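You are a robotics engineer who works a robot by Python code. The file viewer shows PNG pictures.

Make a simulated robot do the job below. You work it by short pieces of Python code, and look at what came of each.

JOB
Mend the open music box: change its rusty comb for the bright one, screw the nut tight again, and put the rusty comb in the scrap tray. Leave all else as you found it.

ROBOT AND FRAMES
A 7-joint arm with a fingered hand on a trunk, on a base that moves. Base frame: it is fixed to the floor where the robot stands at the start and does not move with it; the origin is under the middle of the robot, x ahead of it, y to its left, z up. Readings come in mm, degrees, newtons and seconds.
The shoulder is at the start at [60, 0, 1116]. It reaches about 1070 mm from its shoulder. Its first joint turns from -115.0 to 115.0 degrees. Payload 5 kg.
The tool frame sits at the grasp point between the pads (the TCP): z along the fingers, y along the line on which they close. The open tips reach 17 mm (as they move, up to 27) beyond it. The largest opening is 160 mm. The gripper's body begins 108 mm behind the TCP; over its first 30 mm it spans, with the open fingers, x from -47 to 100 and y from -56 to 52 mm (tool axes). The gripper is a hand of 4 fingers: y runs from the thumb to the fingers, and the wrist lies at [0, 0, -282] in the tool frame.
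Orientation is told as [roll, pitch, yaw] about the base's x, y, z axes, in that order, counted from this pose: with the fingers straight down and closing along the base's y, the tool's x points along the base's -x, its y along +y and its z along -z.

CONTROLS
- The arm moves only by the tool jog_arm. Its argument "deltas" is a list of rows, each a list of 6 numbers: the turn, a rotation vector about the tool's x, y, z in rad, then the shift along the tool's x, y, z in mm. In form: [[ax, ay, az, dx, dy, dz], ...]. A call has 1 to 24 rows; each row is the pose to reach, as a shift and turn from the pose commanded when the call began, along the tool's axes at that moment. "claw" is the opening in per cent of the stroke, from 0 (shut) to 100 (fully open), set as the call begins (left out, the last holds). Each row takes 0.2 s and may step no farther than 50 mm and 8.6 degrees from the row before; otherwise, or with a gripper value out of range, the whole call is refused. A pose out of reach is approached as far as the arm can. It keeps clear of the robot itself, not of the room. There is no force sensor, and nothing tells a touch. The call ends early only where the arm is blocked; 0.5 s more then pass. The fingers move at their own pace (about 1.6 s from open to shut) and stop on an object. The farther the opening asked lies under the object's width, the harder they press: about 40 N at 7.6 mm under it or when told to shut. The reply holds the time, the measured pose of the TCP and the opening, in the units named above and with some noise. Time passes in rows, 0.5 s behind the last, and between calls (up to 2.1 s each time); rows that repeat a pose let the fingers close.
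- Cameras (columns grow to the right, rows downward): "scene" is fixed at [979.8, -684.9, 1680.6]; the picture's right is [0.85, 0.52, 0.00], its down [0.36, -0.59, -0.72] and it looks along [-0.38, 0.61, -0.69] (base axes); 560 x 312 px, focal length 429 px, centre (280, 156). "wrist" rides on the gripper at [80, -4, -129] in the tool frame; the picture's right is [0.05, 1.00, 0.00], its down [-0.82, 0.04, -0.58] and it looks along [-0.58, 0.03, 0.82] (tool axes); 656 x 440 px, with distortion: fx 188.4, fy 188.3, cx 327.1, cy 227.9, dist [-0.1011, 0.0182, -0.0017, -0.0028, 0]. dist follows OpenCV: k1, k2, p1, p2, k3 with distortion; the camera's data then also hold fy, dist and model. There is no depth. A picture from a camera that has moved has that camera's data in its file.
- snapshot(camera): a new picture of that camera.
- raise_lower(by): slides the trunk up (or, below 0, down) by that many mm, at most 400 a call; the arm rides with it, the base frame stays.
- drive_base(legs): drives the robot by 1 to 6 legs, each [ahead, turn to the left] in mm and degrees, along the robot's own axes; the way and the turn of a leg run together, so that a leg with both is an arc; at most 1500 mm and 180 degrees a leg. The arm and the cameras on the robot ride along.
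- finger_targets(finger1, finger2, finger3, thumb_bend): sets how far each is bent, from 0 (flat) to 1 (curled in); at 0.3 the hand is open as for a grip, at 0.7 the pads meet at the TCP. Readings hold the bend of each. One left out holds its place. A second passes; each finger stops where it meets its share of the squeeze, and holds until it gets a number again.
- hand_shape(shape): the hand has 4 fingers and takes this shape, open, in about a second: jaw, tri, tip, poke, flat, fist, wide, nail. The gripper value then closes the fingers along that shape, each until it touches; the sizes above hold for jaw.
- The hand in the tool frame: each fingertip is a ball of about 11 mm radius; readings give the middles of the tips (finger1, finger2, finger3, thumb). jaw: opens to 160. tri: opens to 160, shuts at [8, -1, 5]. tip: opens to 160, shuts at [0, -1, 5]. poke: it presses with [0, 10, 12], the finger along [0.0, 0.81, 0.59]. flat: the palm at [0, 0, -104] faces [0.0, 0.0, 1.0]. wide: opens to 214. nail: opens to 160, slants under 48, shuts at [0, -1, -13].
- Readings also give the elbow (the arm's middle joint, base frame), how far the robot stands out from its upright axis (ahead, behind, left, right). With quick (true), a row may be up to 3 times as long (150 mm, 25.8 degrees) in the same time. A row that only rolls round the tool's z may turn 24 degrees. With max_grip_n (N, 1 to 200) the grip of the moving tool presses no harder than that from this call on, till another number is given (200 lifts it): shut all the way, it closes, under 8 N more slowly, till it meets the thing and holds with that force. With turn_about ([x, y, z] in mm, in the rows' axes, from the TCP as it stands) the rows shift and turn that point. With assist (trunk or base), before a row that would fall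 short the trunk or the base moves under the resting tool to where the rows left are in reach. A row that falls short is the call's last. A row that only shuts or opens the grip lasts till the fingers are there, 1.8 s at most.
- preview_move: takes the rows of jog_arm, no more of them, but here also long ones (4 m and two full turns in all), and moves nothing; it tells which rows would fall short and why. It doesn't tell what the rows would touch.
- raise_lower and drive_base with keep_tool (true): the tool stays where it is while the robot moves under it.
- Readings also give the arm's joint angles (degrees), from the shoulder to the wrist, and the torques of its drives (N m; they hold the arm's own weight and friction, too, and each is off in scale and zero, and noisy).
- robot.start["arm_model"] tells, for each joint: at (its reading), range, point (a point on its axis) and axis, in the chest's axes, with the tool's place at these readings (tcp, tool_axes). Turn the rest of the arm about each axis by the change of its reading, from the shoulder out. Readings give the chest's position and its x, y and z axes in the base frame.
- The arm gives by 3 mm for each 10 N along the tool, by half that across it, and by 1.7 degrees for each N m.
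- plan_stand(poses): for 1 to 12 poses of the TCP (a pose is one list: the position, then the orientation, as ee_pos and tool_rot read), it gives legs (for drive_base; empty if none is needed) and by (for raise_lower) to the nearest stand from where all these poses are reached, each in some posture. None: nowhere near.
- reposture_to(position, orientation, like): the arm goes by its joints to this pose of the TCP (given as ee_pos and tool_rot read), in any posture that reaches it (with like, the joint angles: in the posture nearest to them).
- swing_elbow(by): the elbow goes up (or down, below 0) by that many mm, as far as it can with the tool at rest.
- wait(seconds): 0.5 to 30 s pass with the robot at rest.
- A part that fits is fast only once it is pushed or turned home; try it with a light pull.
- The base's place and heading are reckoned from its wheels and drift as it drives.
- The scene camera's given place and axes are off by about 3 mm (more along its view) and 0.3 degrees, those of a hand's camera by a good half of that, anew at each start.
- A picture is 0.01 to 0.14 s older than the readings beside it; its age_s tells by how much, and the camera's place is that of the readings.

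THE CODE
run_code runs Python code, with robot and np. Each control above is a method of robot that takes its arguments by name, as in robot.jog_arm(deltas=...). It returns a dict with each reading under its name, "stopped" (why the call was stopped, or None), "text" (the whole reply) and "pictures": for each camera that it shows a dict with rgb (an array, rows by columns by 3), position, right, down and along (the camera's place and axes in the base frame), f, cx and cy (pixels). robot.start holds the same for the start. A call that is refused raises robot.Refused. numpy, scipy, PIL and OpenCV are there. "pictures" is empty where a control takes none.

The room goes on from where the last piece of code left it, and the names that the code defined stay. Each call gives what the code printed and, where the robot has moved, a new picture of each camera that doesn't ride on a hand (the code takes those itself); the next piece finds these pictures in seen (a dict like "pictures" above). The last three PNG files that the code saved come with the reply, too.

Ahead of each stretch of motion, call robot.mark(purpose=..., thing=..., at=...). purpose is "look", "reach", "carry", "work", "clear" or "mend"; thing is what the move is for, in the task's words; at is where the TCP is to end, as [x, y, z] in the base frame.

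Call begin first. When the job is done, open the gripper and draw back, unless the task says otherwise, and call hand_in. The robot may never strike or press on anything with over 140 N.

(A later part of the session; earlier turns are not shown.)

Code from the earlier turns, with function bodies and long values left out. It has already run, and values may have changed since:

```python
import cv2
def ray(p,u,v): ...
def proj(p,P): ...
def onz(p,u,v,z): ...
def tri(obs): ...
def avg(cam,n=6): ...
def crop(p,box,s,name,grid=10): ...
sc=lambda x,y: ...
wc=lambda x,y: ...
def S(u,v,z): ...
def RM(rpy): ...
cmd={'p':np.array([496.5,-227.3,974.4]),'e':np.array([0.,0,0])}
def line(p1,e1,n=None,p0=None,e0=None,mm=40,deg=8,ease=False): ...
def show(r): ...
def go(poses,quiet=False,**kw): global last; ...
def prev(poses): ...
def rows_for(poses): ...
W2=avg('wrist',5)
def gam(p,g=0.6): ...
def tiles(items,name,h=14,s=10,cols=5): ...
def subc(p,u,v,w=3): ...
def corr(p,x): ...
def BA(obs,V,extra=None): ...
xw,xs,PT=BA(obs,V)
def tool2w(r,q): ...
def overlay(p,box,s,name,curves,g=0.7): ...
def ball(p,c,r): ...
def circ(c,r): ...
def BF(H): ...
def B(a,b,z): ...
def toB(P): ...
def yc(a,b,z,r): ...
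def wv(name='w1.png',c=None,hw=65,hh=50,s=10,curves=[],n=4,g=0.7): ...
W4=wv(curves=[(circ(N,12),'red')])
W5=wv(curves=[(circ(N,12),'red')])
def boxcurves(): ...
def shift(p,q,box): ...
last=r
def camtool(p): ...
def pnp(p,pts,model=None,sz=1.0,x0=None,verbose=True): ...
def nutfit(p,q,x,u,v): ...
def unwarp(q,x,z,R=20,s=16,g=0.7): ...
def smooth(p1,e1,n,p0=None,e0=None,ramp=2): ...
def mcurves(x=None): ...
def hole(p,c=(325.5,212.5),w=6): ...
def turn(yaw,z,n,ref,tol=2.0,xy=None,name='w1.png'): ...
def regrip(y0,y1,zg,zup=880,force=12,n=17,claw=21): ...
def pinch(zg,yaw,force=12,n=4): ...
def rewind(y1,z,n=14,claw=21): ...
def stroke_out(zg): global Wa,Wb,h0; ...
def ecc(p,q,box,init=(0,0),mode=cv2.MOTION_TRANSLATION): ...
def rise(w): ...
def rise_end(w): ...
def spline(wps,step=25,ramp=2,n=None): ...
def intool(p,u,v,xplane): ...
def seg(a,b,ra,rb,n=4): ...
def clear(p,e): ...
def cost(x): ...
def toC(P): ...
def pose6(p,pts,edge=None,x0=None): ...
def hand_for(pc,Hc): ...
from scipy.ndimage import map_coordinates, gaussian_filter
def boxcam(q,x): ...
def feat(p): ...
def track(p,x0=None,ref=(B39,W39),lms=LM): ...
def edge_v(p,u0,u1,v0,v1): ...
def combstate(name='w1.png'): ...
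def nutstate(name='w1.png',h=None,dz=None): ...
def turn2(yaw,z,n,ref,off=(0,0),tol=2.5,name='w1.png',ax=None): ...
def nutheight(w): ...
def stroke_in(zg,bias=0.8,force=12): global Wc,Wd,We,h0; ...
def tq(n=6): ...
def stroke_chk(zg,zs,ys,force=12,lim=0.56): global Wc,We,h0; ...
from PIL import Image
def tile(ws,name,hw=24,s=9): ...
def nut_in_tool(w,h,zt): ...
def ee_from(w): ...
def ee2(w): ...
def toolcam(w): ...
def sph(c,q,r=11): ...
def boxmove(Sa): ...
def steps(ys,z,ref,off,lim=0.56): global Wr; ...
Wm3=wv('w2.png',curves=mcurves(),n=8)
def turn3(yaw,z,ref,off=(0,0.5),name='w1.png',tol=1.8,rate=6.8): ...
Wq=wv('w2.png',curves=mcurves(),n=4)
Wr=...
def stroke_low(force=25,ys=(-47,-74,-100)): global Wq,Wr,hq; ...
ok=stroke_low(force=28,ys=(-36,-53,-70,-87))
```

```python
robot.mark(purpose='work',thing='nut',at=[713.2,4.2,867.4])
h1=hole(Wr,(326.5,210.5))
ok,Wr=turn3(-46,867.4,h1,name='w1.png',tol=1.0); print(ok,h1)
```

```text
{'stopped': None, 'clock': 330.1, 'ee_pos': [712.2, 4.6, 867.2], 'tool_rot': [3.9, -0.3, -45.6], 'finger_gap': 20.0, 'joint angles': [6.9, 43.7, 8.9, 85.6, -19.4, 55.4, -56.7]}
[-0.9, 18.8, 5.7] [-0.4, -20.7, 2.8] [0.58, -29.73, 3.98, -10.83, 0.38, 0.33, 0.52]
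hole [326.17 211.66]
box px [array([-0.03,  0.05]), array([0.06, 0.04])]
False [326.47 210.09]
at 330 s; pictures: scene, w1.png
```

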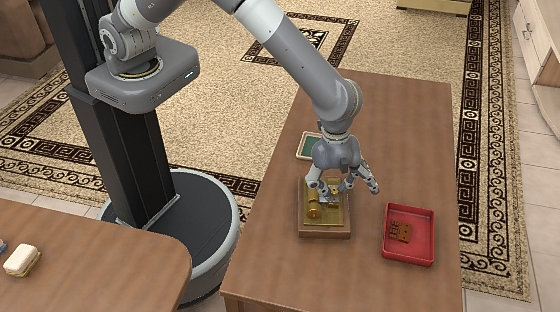

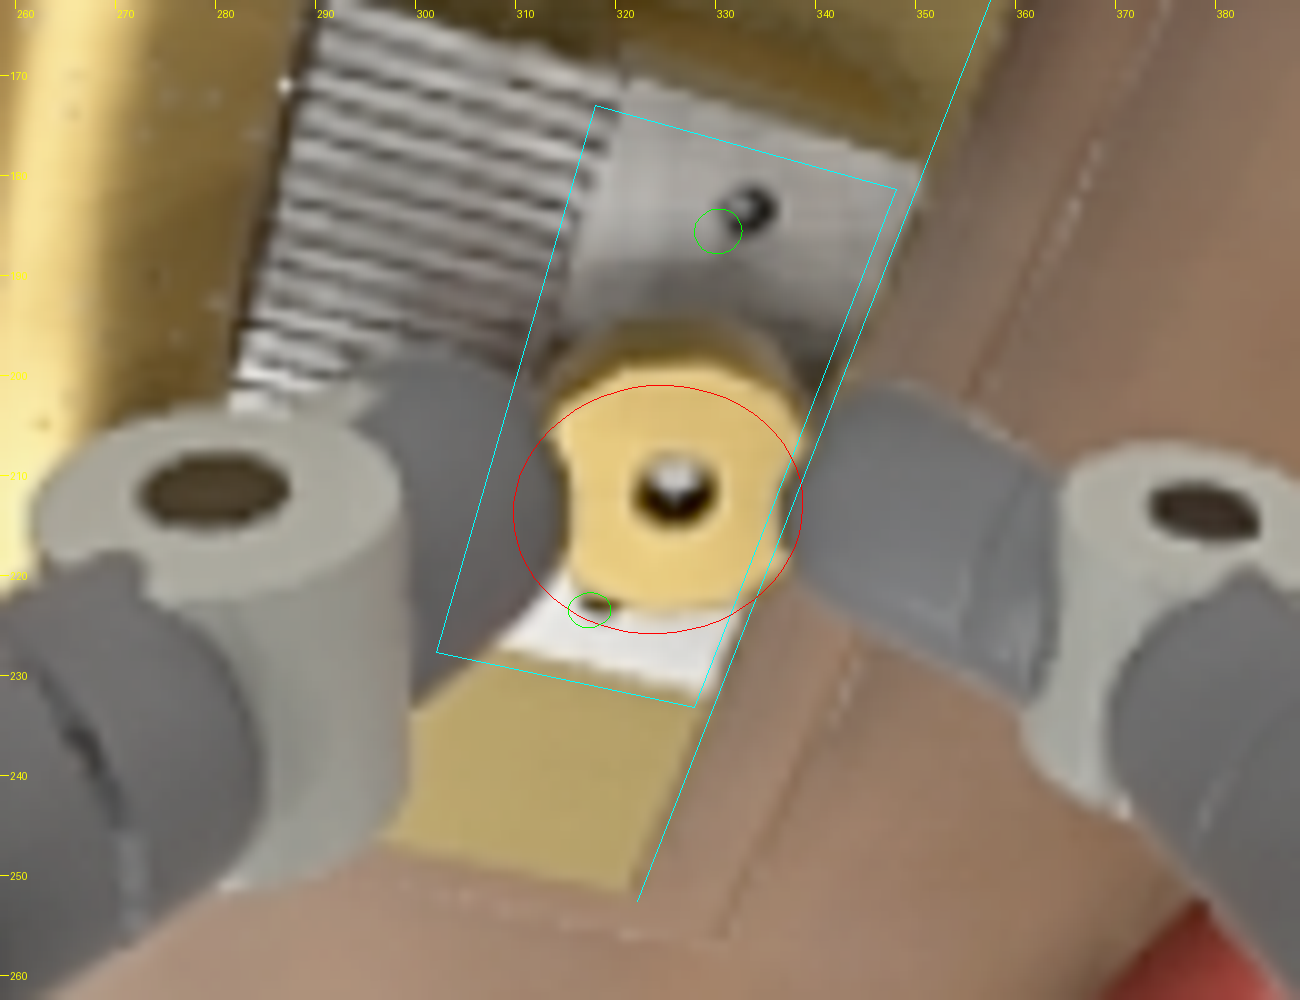

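```python
Wk=avg('wrist',20); Wk['r']=last
def zoomnut(ws,name,hw=19,s=16):
    ims=[]
    for w in ws:
        c=hole(w,(326.5,212)); a=w['rgb'].astype(np.float32)
        g=np.arange(-hw,hw,1/s); U,V=np.meshgrid(c[0]+g,c[1]+g)
        im=cv2.remap(a,U.astype(np.float32),V.astype(np.float32),cv2.INTER_LANCZOS4)
        L=im.mean(2); hp=L-gaussian_filter(L,s*1.5)
        ims.append(np.vstack([np.clip(im,0,255),np.repeat(np.clip(128+hp*8,0,255)[...,None],3,2)]).astype(np.uint8))
    Image.fromarray(np.hstack(ims)).save(name)
zoomnut([Wq,Wk],'z.png')
```

```text
at 330 s; pictures: z.png
```

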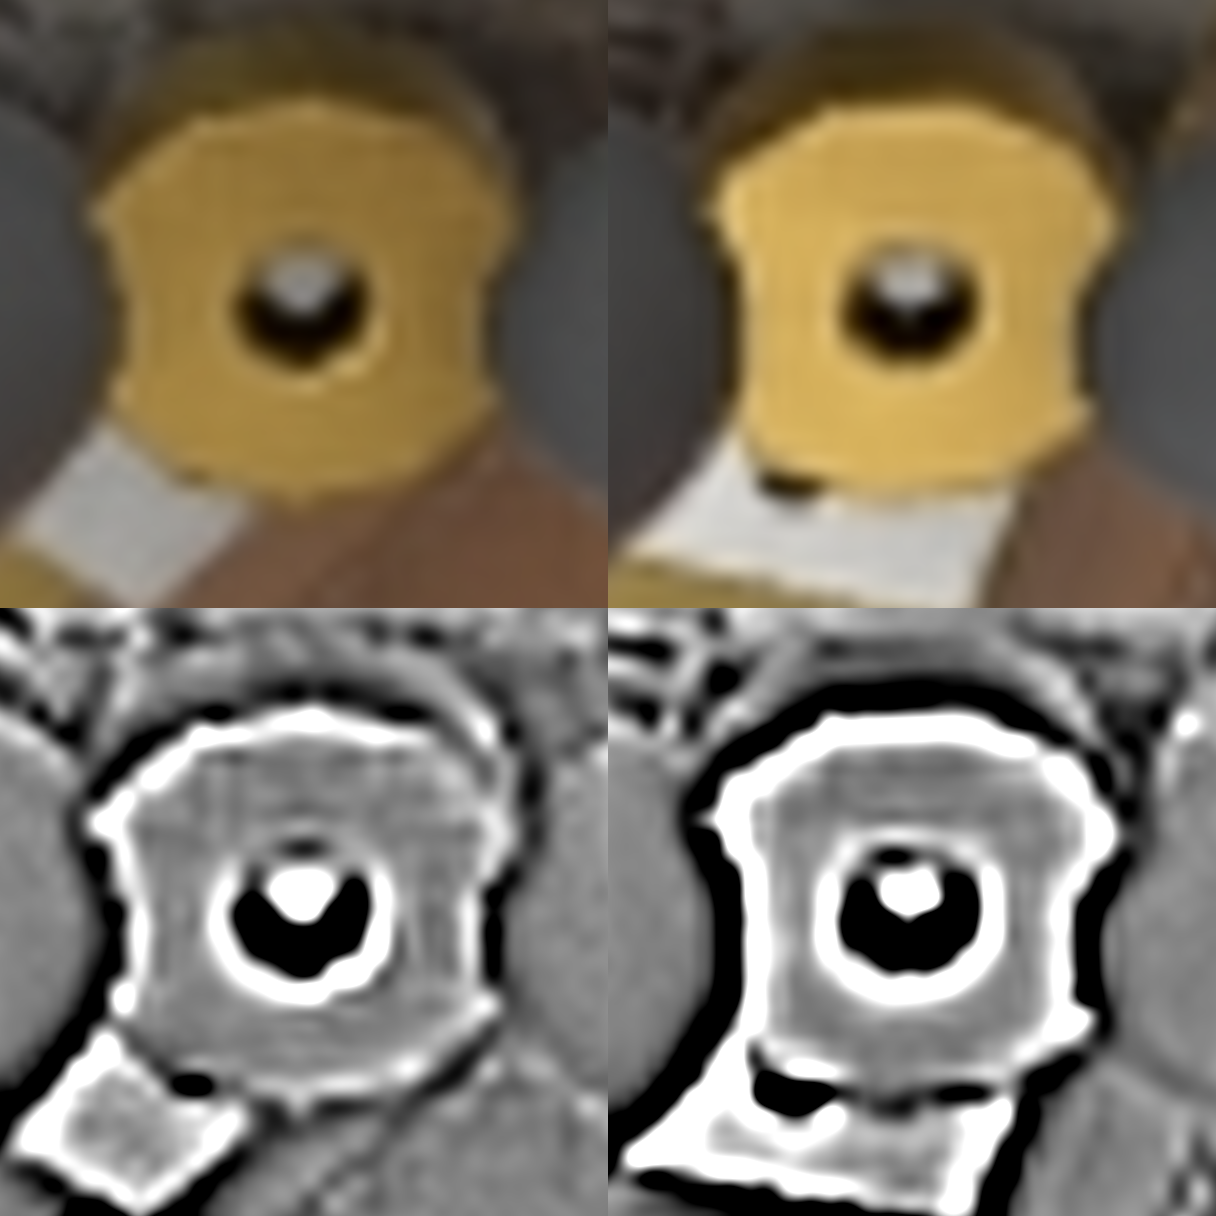

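```python
robot.mark(purpose='work',thing='nut',at=[713.2,4.2,867.2])
r=go([(cmd['p'].copy(),cmd['e'].copy())],claw=0,max_grip_n=40); print(r['fingertips'][1],r['fingertips'][3],r['joint torques'],r['bend'])
w=avg('wrist',4); h1=hole(w,(326.3,211.7)); print(h1)
ok,Wr=turn3(-59,867.2,h1,name='w0.png',tol=1.6); print(ok)
if ok or np.linalg.norm(hole(Wr,h1)-h1)<1.6:
    ok,Wr2=turn3(-72,867.2,h1,name='w1.png',tol=1.6); print(ok)
```

```text
{'stopped': None, 'clock': 330.7, 'ee_pos': [712.0, 4.4, 866.9], 'tool_rot': [3.8, -0.2, -45.7], 'finger_gap': 20.0, 'joint angles': [6.9, 43.8, 8.9, 85.6, -19.4, 55.4, -56.7]}
[0.1, 18.9, 5.2] [-0.1, -19.9, 3.1] [0.62, -29.31, 3.86, -11.9, 0.1, 0.1, 0.57] [0.25, 0.66, 0.27, 0.65]
[326.55 211.94]
{'stopped': None, 'clock': 331.6, 'ee_pos': [711.7, 3.4, 866.4], 'tool_rot': [3.7, 0.2, -58.7], 'finger_gap': 20.0, 'joint angles': [4.4, 43.4, 5.5, 86.1, -16.9, 54.7, -44.7]}
[0.1, 18.9, 5.2] [-0.1, -19.9, 3.1] [0.88, -27.76, 2.86, -11.33, 0.24, 0.18, 0.61]
hole [326.61 211.98]
box px [array([-0.01,  0.01]), array([0.03, 0.02])]
False
{'stopped': None, 'clock': 332.6, 'ee_pos': [711.3, 3.4, 866.5], 'tool_rot': [4.1, 0.3, -71.6], 'finger_gap': 20.0, 'joint angles': [1.8, 42.8, 2.2, 86.9, -14.3, 53.5, -32.8]}
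[0.5, 18.8, 5.7] [-0.1, -19.9, 3.1] [0.28, -28.95, 3.1, -11.73, 0.3, 0.31, 0.69]
hole [326.6  211.73]
box px [array([0.03, 0.06]), array([0.02, 0.  ])]
False
at 333 s; pictures: scene, w0.png, w1.png
```

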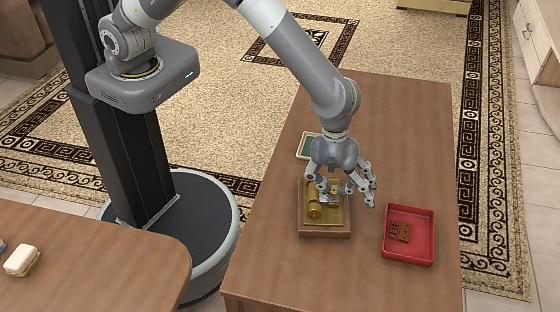

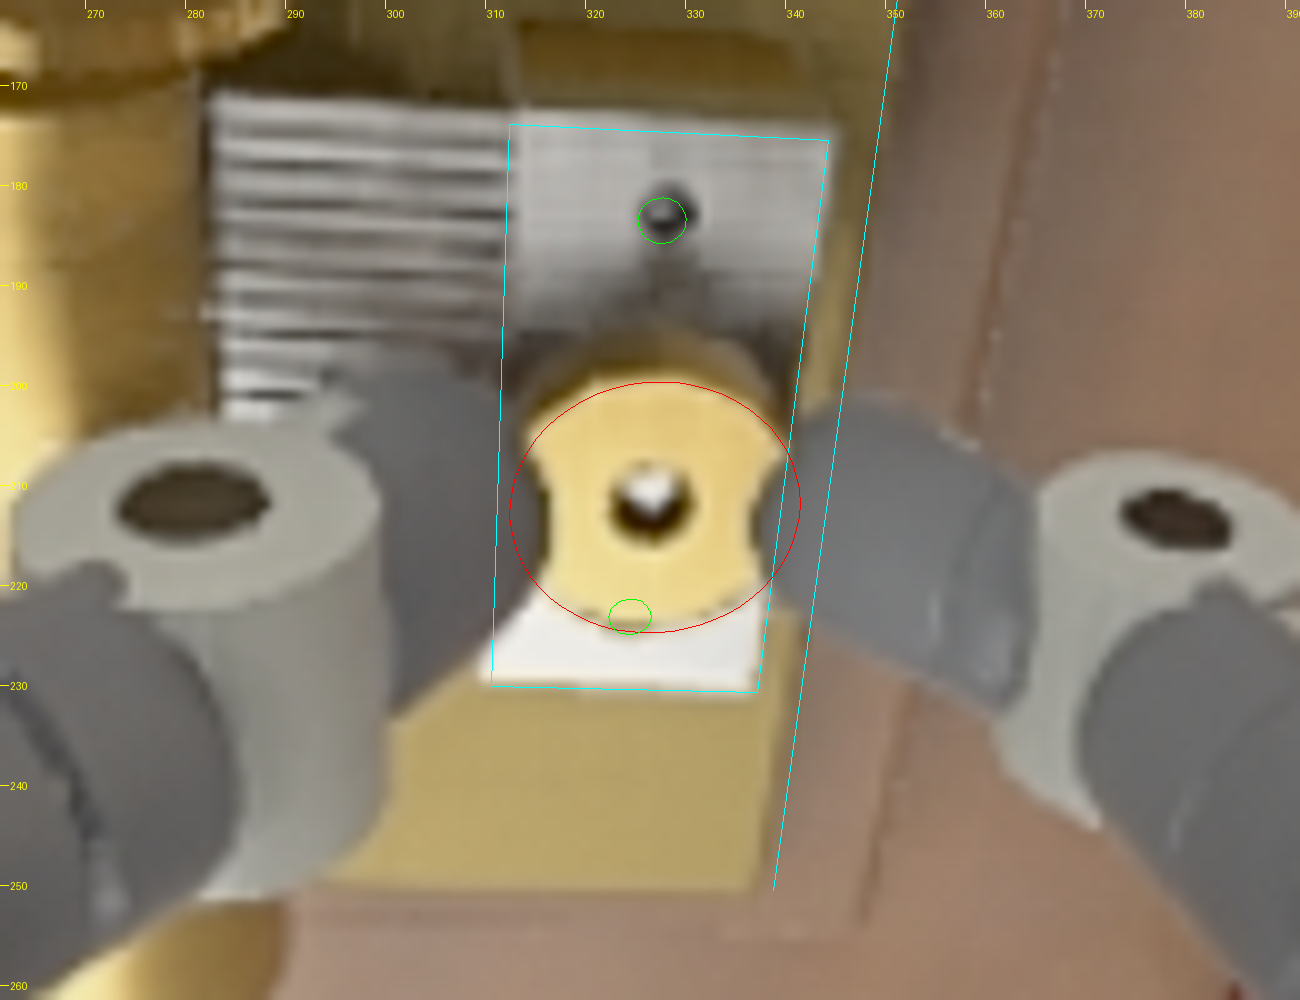

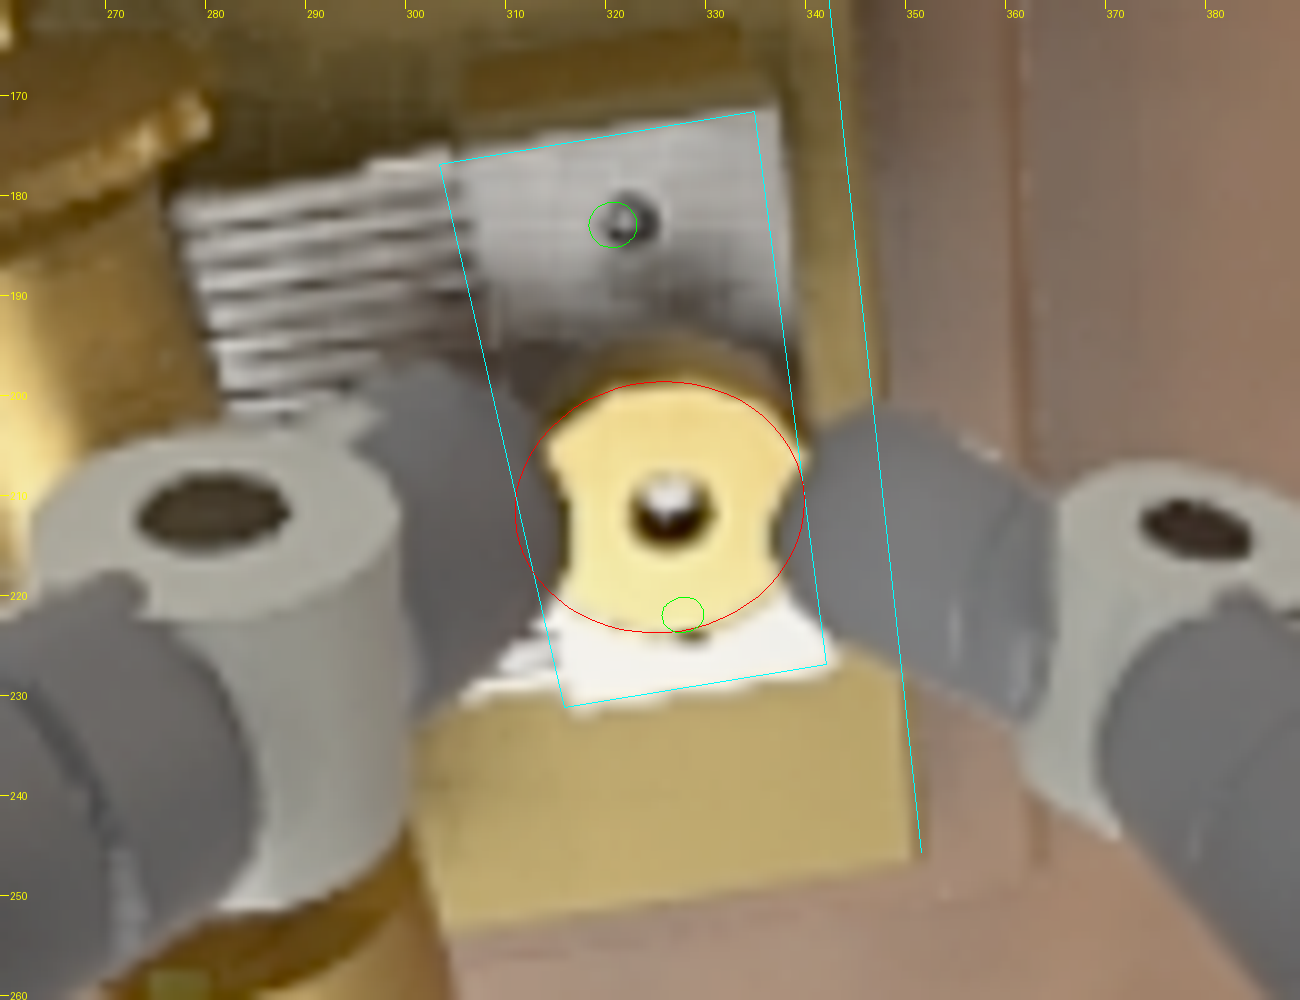

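```python
for k in ['W3','W4','W5','W6','W7','W8','W11','W12','W13','W14','W15','W16','W17','W20','W21','W22','W23','W24','W25','W26','W30','W31','W32']:
    r=globals()[k]['r']; print(k,r['clock'],r['tool_rot'],r['ee_pos'],r['joint torques'][6],r['finger_gap'],r['fingertips'][1],r['fingertips'][3])
Wk2=avg('wrist',16); Wk2['r']=last
tile([(W4,(326,212)),(W5,(326,212)),(W2,hole(W2,(326,200),w=14)),(Wm3,(326,212)),(Wk,(326,212)),(Wk2,(326,212))],'t.png',hw=12,s=18)
```

```text
W3 9.8 [0.2, 0.0, 89.9] [723.0, 11.1, 881.4] 0.42 44.8 [-0.2, 32.2, 6.0] [0.1, -34.7, 3.5]
W4 10.9 [0.2, -0.1, 90.2] [722.7, 9.5, 867.6] 0.41 32.3 [0.1, 25.3, 5.4] [0.2, -27.8, 4.9]
W5 12.0 [0.2, -0.1, 90.2] [724.3, 8.9, 866.2] 0.45 20.2 [-0.3, 19.9, 6.4] [0.2, -20.8, 4.2]
W6 13.7 [0.1, -0.1, 134.7] [724.0, 9.1, 865.4] 0.29 18.5 [-0.3, 19.9, 6.4] [0.2, -20.8, 4.2]
W7 14.6 [0.0, -0.2, 134.7] [724.0, 9.1, 865.4] 0.31 127.4 [-0.3, 19.9, 6.4] [0.2, -20.8, 4.2]
W8 16.9 [0.2, -0.4, -90.5] [724.3, 2.2, 865.7] 0.3 126.9 [-0.1, 12.9, 5.1] [-0.4, -12.0, 1.2]
W11 23.8 [-0.4, 0.0, -154.7] [741.5, 20.1, 866.4] 0.51 23.2 [-0.1, 18.9, 4.8] [-0.3, -25.3, 3.2]
W12 24.7 [-0.4, -0.1, -154.7] [741.6, 19.9, 866.5] 0.46 23.1 [-0.1, 18.9, 4.8] [-0.3, -25.3, 3.2]
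W13 26.0 [0.0, -0.1, -154.9] [740.9, 17.0, 870.2] 0.47 31.7 [0.7, 26.6, 7.0] [0.1, -28.9, 4.0]
W14 27.5 [-0.2, -0.1, -154.9] [741.4, 17.8, 869.4] 0.45 19.8 [-0.5, 18.8, 5.3] [-0.1, -22.7, 4.1]
W15 29.9 [-0.2, -0.1, -110.0] [742.8, 17.8, 869.3] 0.37 19.0 [0.6, 17.7, 6.0] [-0.1, -22.7, 4.1]
W16 32.9 [0.0, 0.3, -40.0] [742.3, 18.8, 869.1] 0.4 18.6 [0.6, 17.7, 6.0] [-0.4, -22.2, 3.5]
W17 35.7 [0.3, 0.0, 26.0] [740.4, 19.2, 869.1] 0.42 18.6 [0.0, 19.0, 5.6] [-0.1, -21.9, 3.0]
W20 43.6 [0.1, -0.1, 84.9] [739.4, 18.0, 866.4] 0.41 20.2 [-0.7, 20.2, 5.7] [-0.7, -22.4, 4.1]
W21 45.6 [0.0, 0.2, 119.9] [741.0, 17.8, 866.8] 0.4 20.4 [-0.7, 20.2, 5.7] [-0.7, -22.4, 4.1]
W22 48.1 [0.1, 0.1, 119.6] [741.5, 20.5, 869.7] 0.41 19.5 [-0.3, 19.9, 6.4] [0.3, -22.1, 4.2]
W23 51.4 [0.1, 0.0, 170.2] [740.2, 20.0, 869.3] 0.47 125.6 [-0.3, 19.9, 6.4] [0.3, -22.1, 4.2]
W24 54.6 [-0.1, 0.1, -109.8] [740.1, 18.5, 868.5] 0.4 125.6 [-0.3, 19.9, 6.4] [0.3, -22.1, 4.2]
W25 57.8 [-0.3, -0.2, -19.9] [740.5, 20.7, 870.8] 0.44 125.1 [-0.3, 19.9, 6.4] [0.3, -22.1, 4.2]
W26 61.2 [0.0, 0.0, 65.2] [740.5, 20.9, 871.2] 0.41 125.3 [0.5, 18.6, 6.9] [0.3, -22.1, 4.2]
W30 81.9 [0.0, -0.1, -152.8] [723.7, 13.9, 868.8] 0.38 19.3 [0.5, 21.3, 6.5] [0.1, -20.1, 2.4]
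W31 85.4 [-0.1, 0.2, -70.0] [723.2, 13.2, 868.5] 0.45 19.2 [-0.2, 19.6, 6.1] [-0.2, -21.2, 3.9]
W32 88.9 [0.1, 0.2, 30.1] [723.2, 13.1, 870.0] 0.39 18.8 [-0.2, 19.6, 6.1] [-0.2, -21.2, 3.9]
at 333 s; pictures: t.png
```

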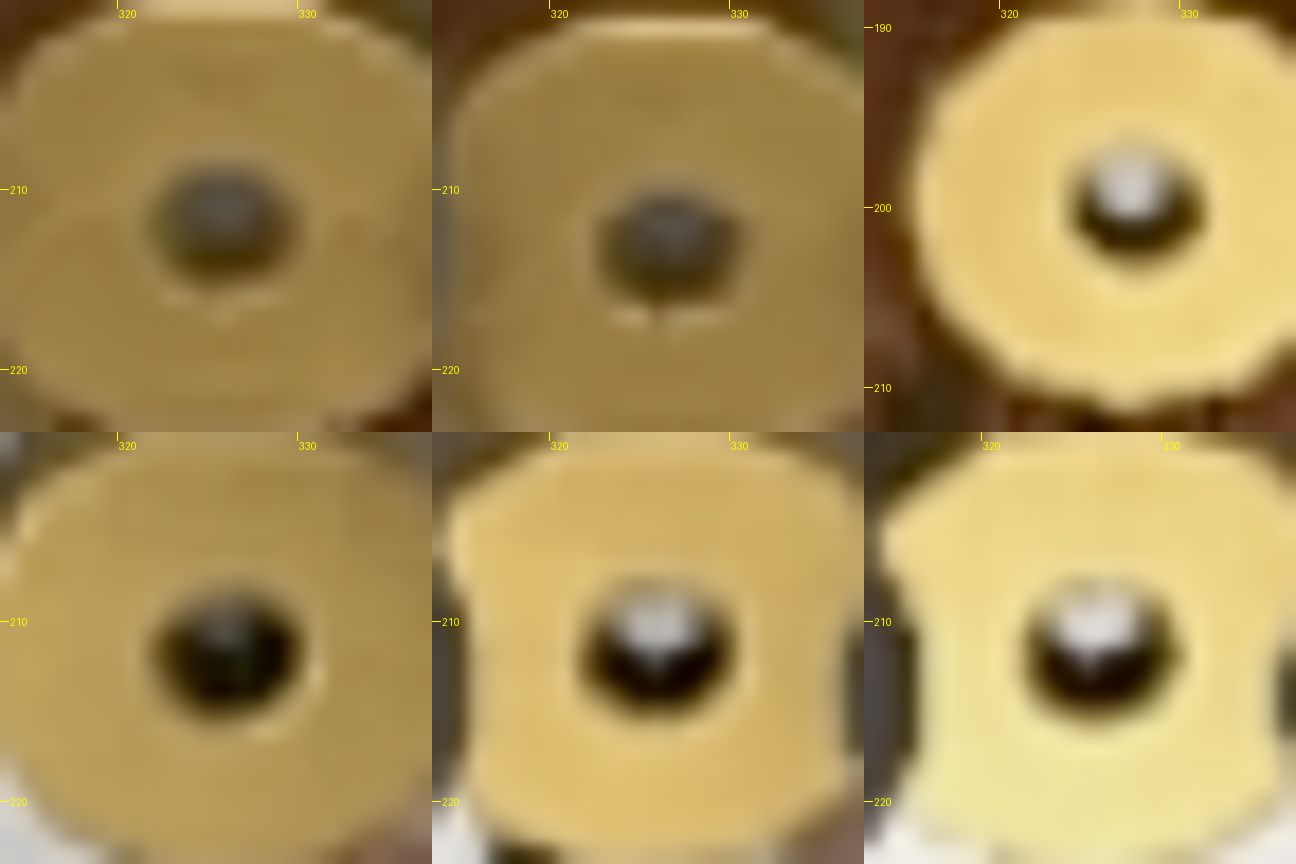

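```python
robot.mark(purpose='work',thing='nut',at=[713.2,4.4,867.2])
h1=hole(Wk2,(326.5,211.8))
ok,Wr=turn3(-86,867.2,h1,name='w1.png',tol=1.6); print(ok)
```

```text
{'stopped': None, 'clock': 333.7, 'ee_pos': [711.7, 3.4, 866.3], 'tool_rot': [3.9, 0.0, -85.4], 'finger_gap': 20.0, 'joint angles': [-1.4, 42.7, -1.8, 87.0, -12.0, 53.3, -19.8]}
[0.5, 18.8, 5.7] [-0.1, -19.9, 3.1] [0.97, -29.14, 1.98, -12.26, 0.27, 0.12, 0.73]
hole [326.68 211.83]
box px [array([-0.01,  0.03]), array([0.03, 0.01])]
False
at 334 s; pictures: scene, w1.png
```

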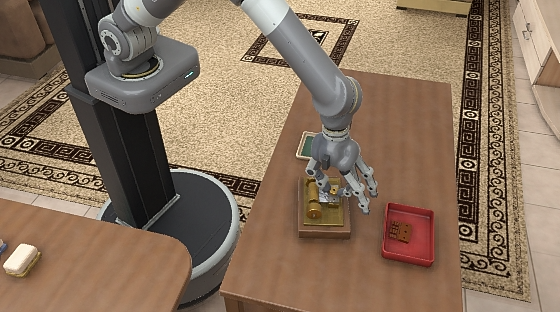

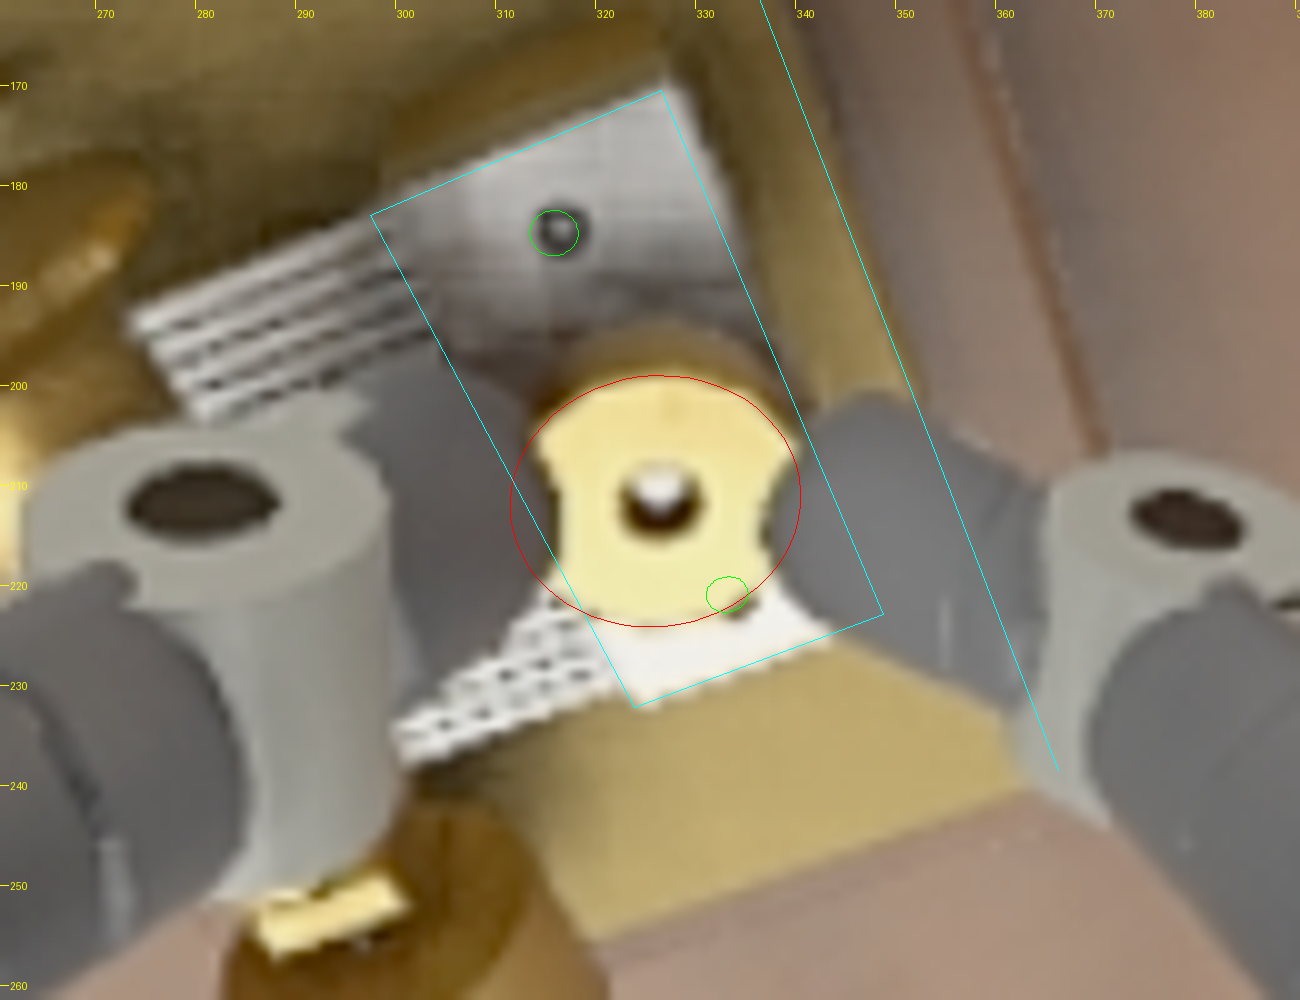

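```python
robot.mark(purpose='reach',thing='nut',at=[713.4,4.2,867.4])
p0=cmd['p'].copy(); y0=cmd['e'][2]
P=[(p0+[0,0,0.2],[4,0,y0])]*2
P+=smooth([713.7,4.2,867.4],[4,0,-42],4,p0=P[-1][0],e0=P[-1][1],ramp=1)
r=go(P,claw=20)
w=avg('wrist',4); h=hole(w,(326,212)); print('open',h,r['joint torques'])
dx=-(h[1]-212.0)*0.95; dy=(h[0]-326.3)*0.8; pp=np.array([713.7,4.2,867.3])
if abs(dx)>0.9 or abs(dy)>1.5:
    pp=pp+RM([0,0,-42])@np.array([dx+0.5*np.sign(dx),dy,0]); go([(pp,[4,0,-42])])
robot.mark(purpose='work',thing='nut',at=[713.2,4.3,867.2])
r=go([(pp,[4,0,-42])]*2,claw=0,max_grip_n=40); print(r['bend'],r['fingertips'],r['joint torques'])
Wq=wv('w2.png',curves=mcurves(),n=4); hq=hole(Wq,(326,212.5)); print(hq,ee2(Wq))
if abs(hq[1]-212)<1.4:
    ok,Wr=turn3(-55,867.2,hq,name='w1.png',tol=1.6); print(ok)
```

```text
{'stopped': None, 'clock': 336.3, 'ee_pos': [711.6, 1.9, 867.7], 'tool_rot': [3.7, 0.1, -42.1], 'finger_gap': 31.7, 'joint angles': [7.7, 44.1, 9.9, 85.0, -20.3, 56.4, -60.2]}
open [326.56 211.59] [1.05, -29.25, 4.19, -12.06, 0.14, -0.22, 0.38]
{'stopped': None, 'clock': 338.0, 'ee_pos': [712.1, 1.5, 867.0], 'tool_rot': [3.9, 0.1, -42.0], 'finger_gap': 19.6, 'joint angles': [7.9, 44.2, 9.9, 85.0, -20.3, 56.3, -60.4]}
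[0.08, 0.65, 0.09, 0.66] [[30.3, 115.9, -7.0], [0.4, 20.8, 6.8], [-30.6, 116.7, -7.6], [-0.2, -17.5, 3.0]] [-0.63, -29.8, 6.04, -12.15, 0.84, -0.37, 0.5]
[327.98 210.26] [713.14   1.3  866.83]
at 338 s; pictures: scene, w2.png
```

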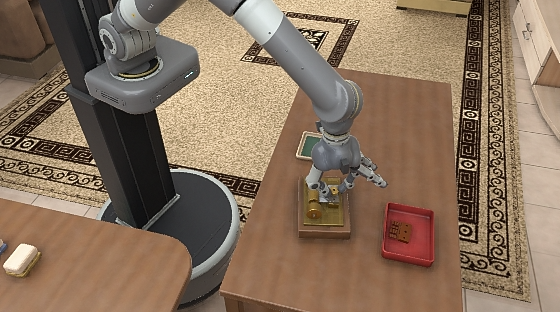

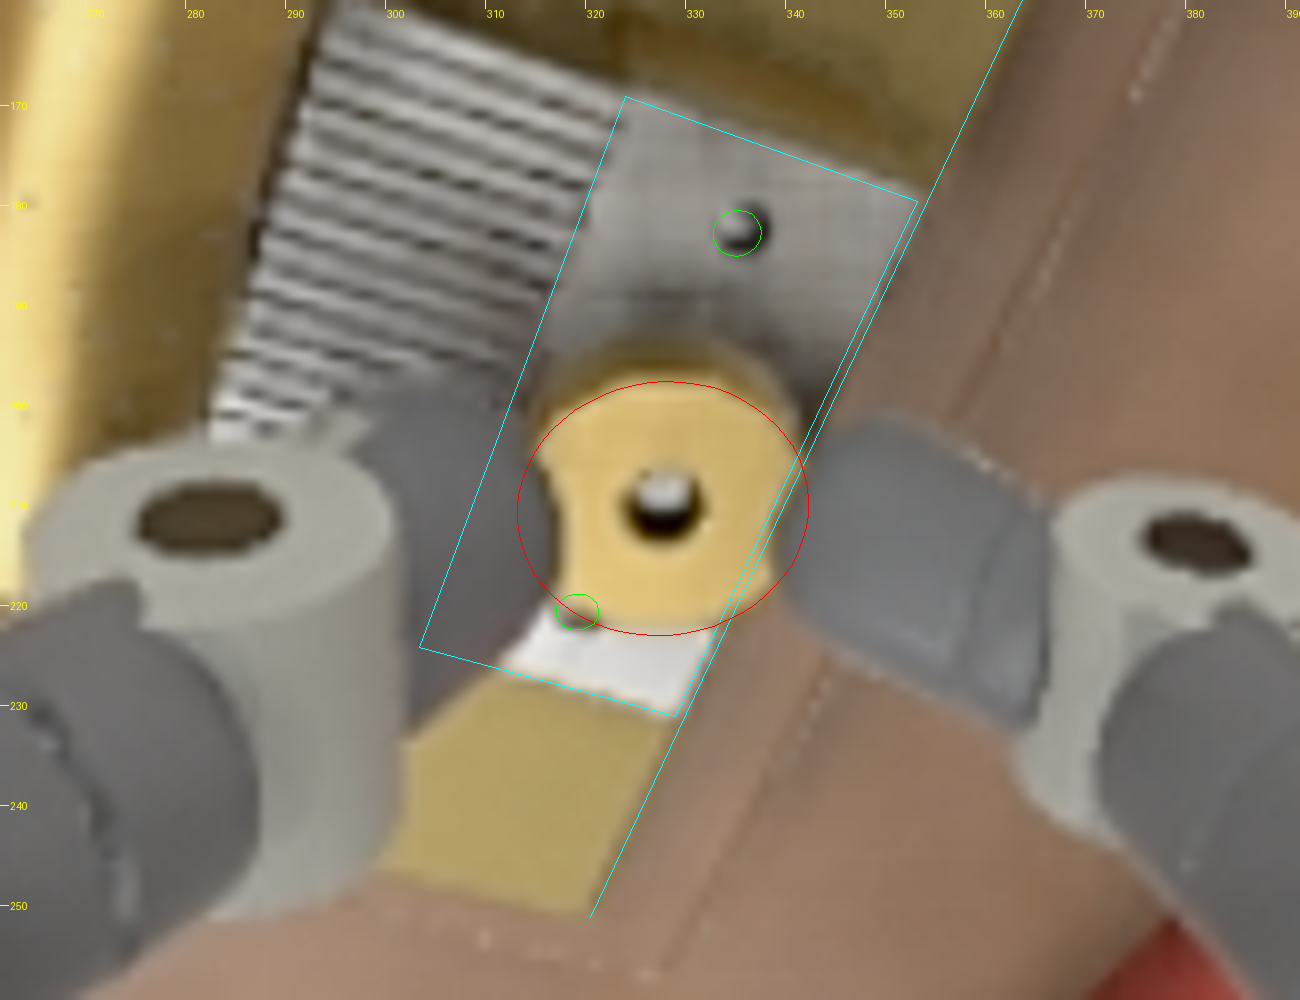

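```python
robot.mark(purpose='work',thing='nut',at=[713.0,3.8,867.2])
ok,Wr=turn3(-54,867.2,hq,off=(0,1.0),name='w1.png',tol=1.6); print(ok)
```

```text
{'stopped': None, 'clock': 339.1, 'ee_pos': [710.9, 2.3, 867.3], 'tool_rot': [4.1, 0.1, -54.1], 'finger_gap': 10.6, 'joint angles': [5.7, 43.4, 7.0, 86.1, -17.7, 54.6, -49.1]}
[-0.1, 7.3, 1.6] [0.4, -10.7, 1.0] [-1.13, -29.48, 6.05, -10.48, 0.81, 0.5, 0.38]
hole [329.92 212.66]
box px [array([ 2.49, -4.09]), array([9, 9])]
False
at 339 s; pictures: scene, w1.png
```

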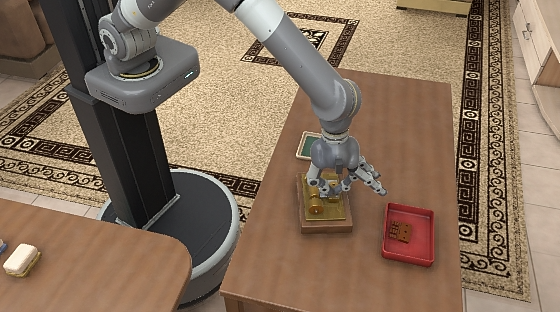

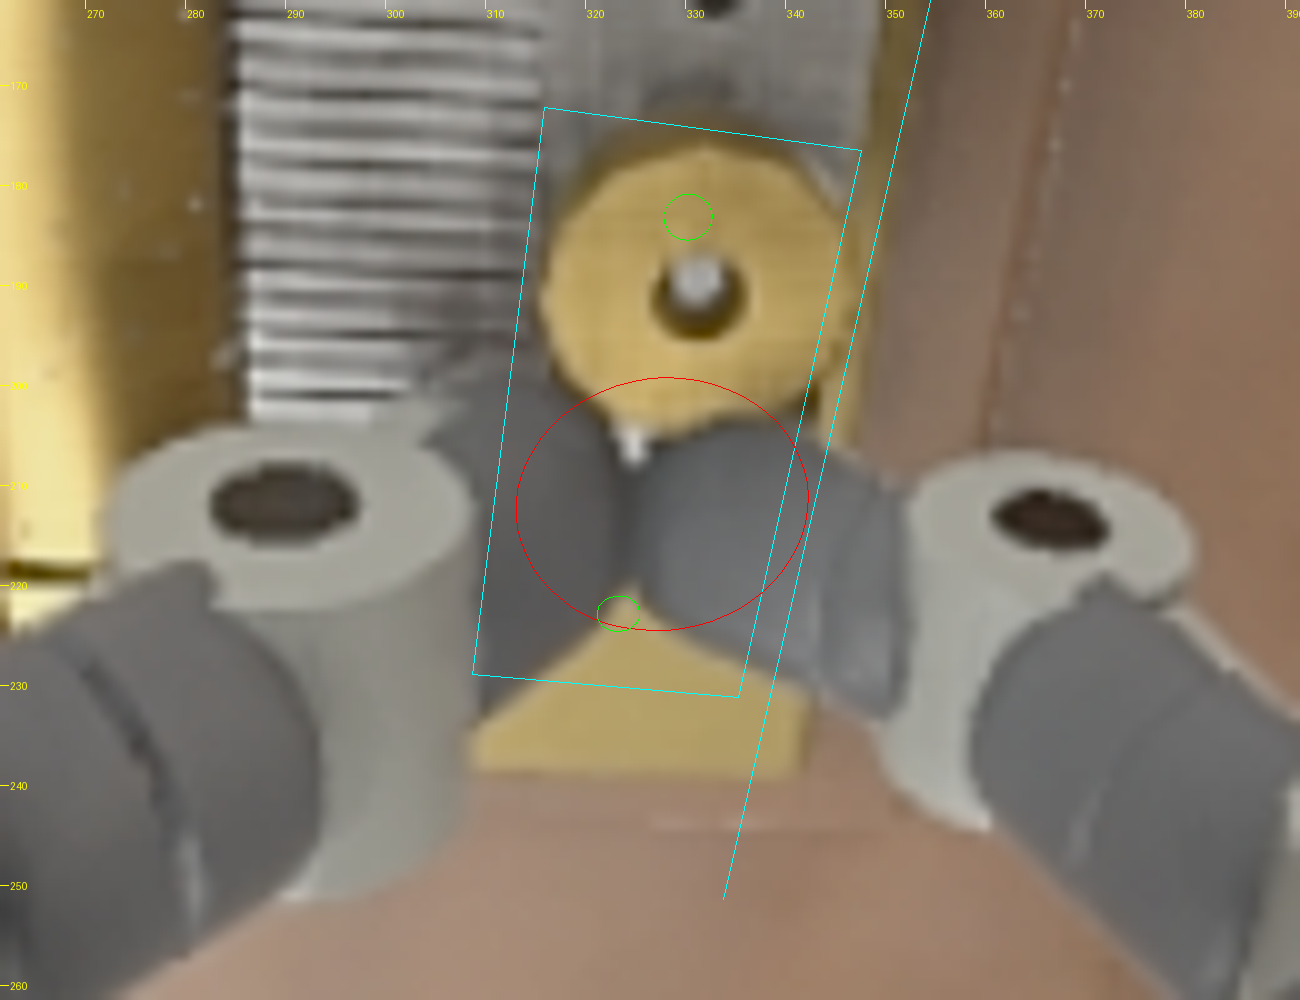

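```python
import linecache
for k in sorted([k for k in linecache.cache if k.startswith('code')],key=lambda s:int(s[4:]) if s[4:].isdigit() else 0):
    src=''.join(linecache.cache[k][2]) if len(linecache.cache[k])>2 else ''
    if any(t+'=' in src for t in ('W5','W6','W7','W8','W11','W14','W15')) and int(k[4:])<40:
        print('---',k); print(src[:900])
w=avg('wrist',8); w['r']=last; q=corr(w,xw)
h=hole(w,(331.2,191),w=6); Pn=onz(q,h[0],h[1],861.2); print(h,Pn)
s=avg('scene',8); crop(s,(280,120,400,250),8,'s.png')
overlay(q,(250,130,400,270),8,'w1.png',mcurves(np.array([Pn[0],Pn[1],0,35.5])),0.7)
```

```text
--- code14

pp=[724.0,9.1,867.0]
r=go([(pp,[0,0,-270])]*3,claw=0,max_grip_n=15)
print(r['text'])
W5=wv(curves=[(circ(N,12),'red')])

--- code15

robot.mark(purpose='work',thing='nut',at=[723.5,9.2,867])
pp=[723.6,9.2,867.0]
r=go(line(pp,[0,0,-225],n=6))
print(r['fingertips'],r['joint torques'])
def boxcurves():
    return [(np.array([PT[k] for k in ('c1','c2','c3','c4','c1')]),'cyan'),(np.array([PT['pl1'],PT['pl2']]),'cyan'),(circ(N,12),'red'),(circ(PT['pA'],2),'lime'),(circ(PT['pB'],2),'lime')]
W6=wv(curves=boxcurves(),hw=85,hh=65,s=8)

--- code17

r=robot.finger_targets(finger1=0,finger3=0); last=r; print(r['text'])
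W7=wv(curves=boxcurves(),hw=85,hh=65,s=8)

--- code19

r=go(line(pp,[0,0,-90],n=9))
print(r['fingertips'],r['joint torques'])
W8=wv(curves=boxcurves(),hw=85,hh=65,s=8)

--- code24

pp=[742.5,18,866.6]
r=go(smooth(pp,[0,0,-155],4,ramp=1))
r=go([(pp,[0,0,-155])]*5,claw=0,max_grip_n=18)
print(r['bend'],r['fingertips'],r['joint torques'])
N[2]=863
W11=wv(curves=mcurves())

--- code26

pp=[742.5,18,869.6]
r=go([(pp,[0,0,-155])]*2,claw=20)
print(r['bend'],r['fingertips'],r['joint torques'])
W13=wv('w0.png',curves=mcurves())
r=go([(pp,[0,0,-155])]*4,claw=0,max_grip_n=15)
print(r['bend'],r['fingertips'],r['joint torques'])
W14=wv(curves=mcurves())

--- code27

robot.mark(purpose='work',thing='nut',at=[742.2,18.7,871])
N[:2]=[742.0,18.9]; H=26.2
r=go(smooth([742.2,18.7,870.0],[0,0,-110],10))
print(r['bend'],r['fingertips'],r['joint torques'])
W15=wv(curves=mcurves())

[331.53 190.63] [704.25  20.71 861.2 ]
at 339 s; pictures: s.png, w1.png
```

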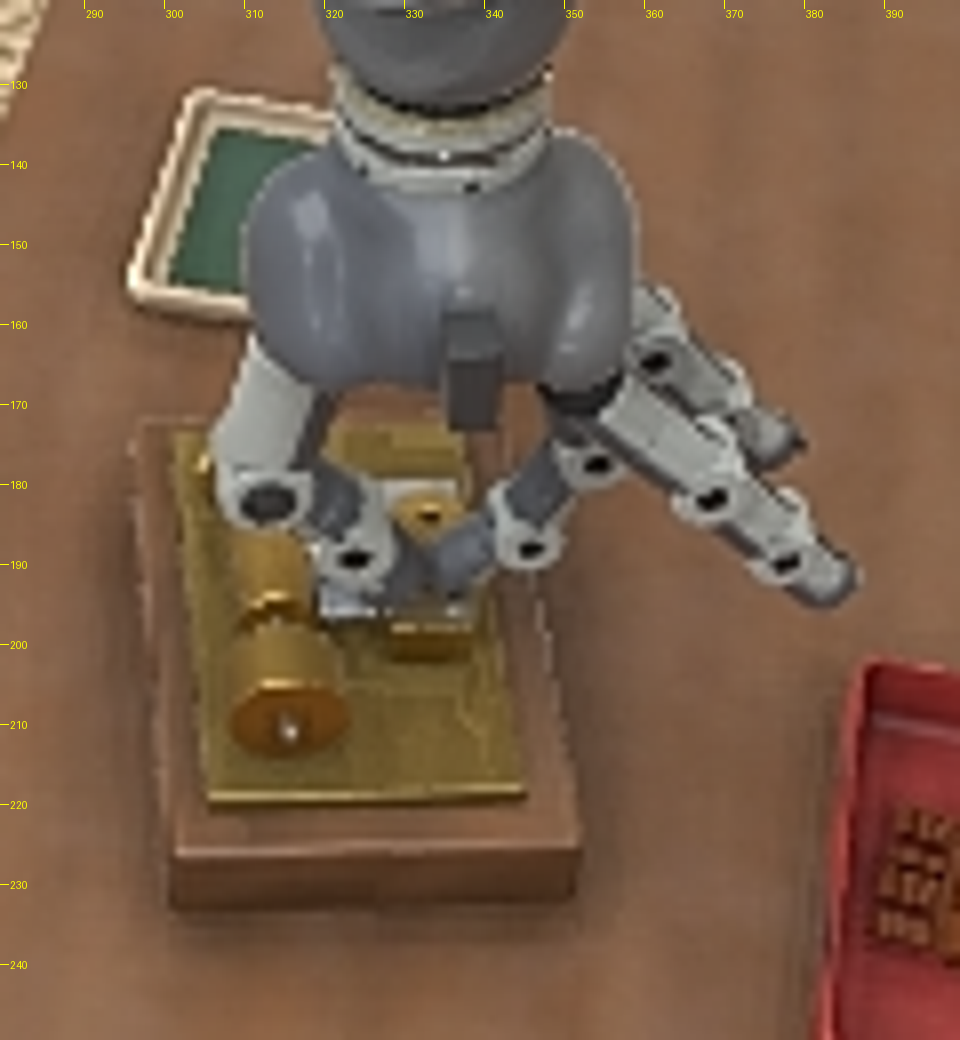

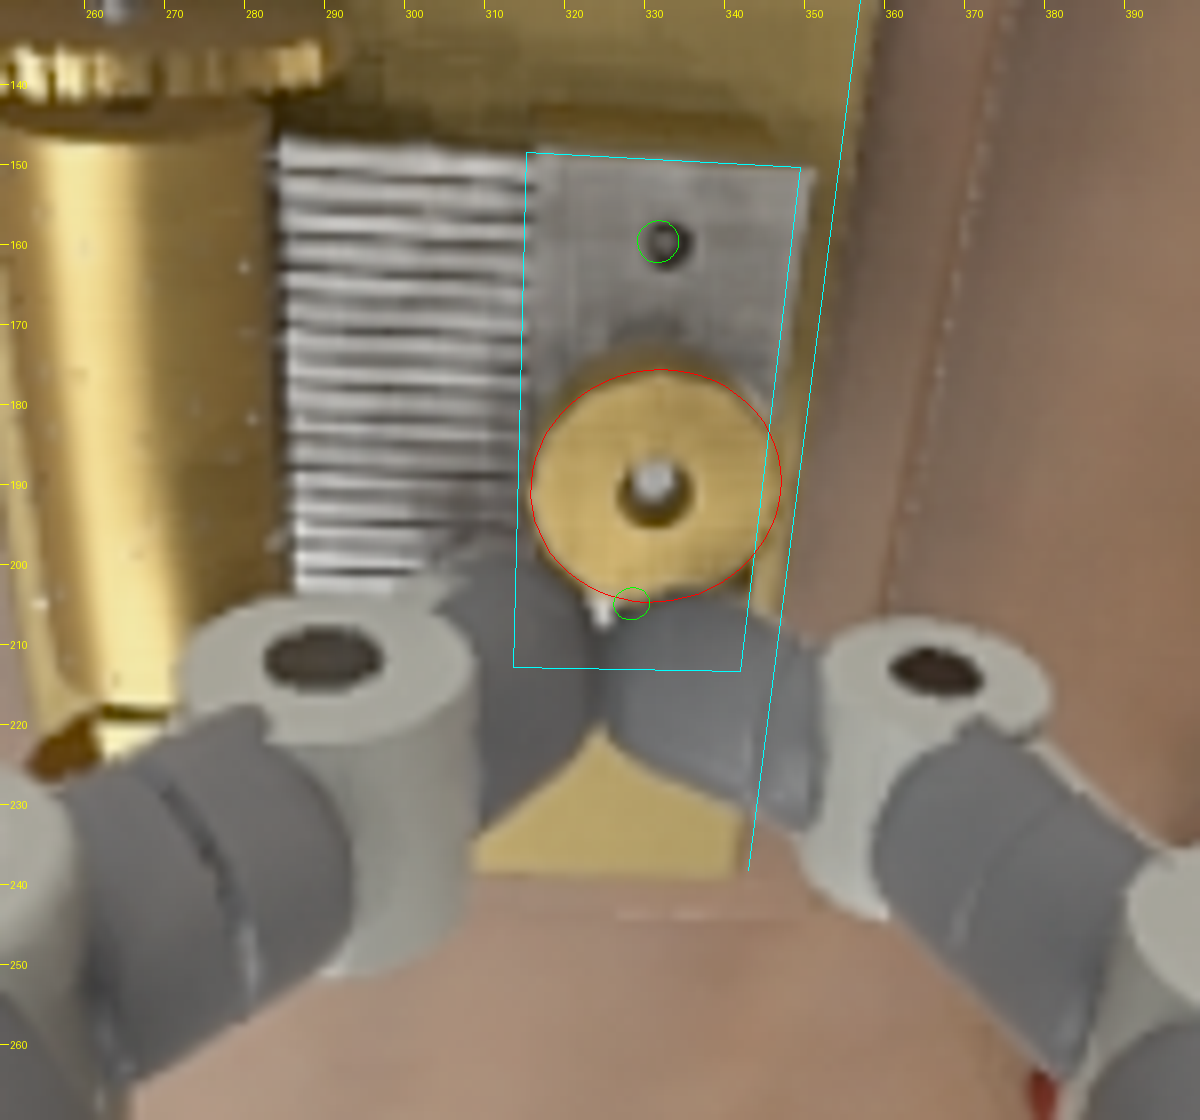

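```python
robot.mark(purpose='clear',thing='nut',at=[660,20,1010])
p0=cmd['p'].copy(); e0=cmd['e'].copy()
P=[(p0+[0.3,-0.5,2],e0),(p0+[0.6,-1,8],e0),(p0+[0.6,-1,20],[3,0,-54]),(p0+[0,0,38],[2,0,-54]),(p0+[-2,1,52],[1,0,-54])]
r=go(P,claw=21,max_grip_n=200)
Wf=wv('w1.png',c=[704.5,20.5,861],hw=75,hh=58,s=8,n=8)
r=go(smooth([660,20,1010],[0,0,-54],7,ramp=2),claw=100)
Sf=avg('scene',8); crop(Sf,(270,110,460,280),6,'s.png')
w=avg('wrist',6); Image.fromarray(gam(w,0.8)['rgb']).resize((1312,880),Image.BICUBIC).save('full.png')
```

```text
{'stopped': None, 'clock': 341.4, 'ee_pos': [709.5, 4.6, 918.8], 'tool_rot': [0.8, 0.2, -53.9], 'finger_gap': 33.8, 'joint angles': [3.7, 40.7, 5.7, 82.2, -21.7, 65.7, -51.1]}
{'stopped': None, 'clock': 343.3, 'ee_pos': [659.2, 18.4, 1008.5], 'tool_rot': [0.2, 0.0, -54.0], 'finger_gap': 159.3, 'joint angles': [2.6, 28.2, 6.0, 89.1, -23.4, 73.1, -52.3]}
at 343 s; pictures: scene, w1.png, s.png, full.png
```

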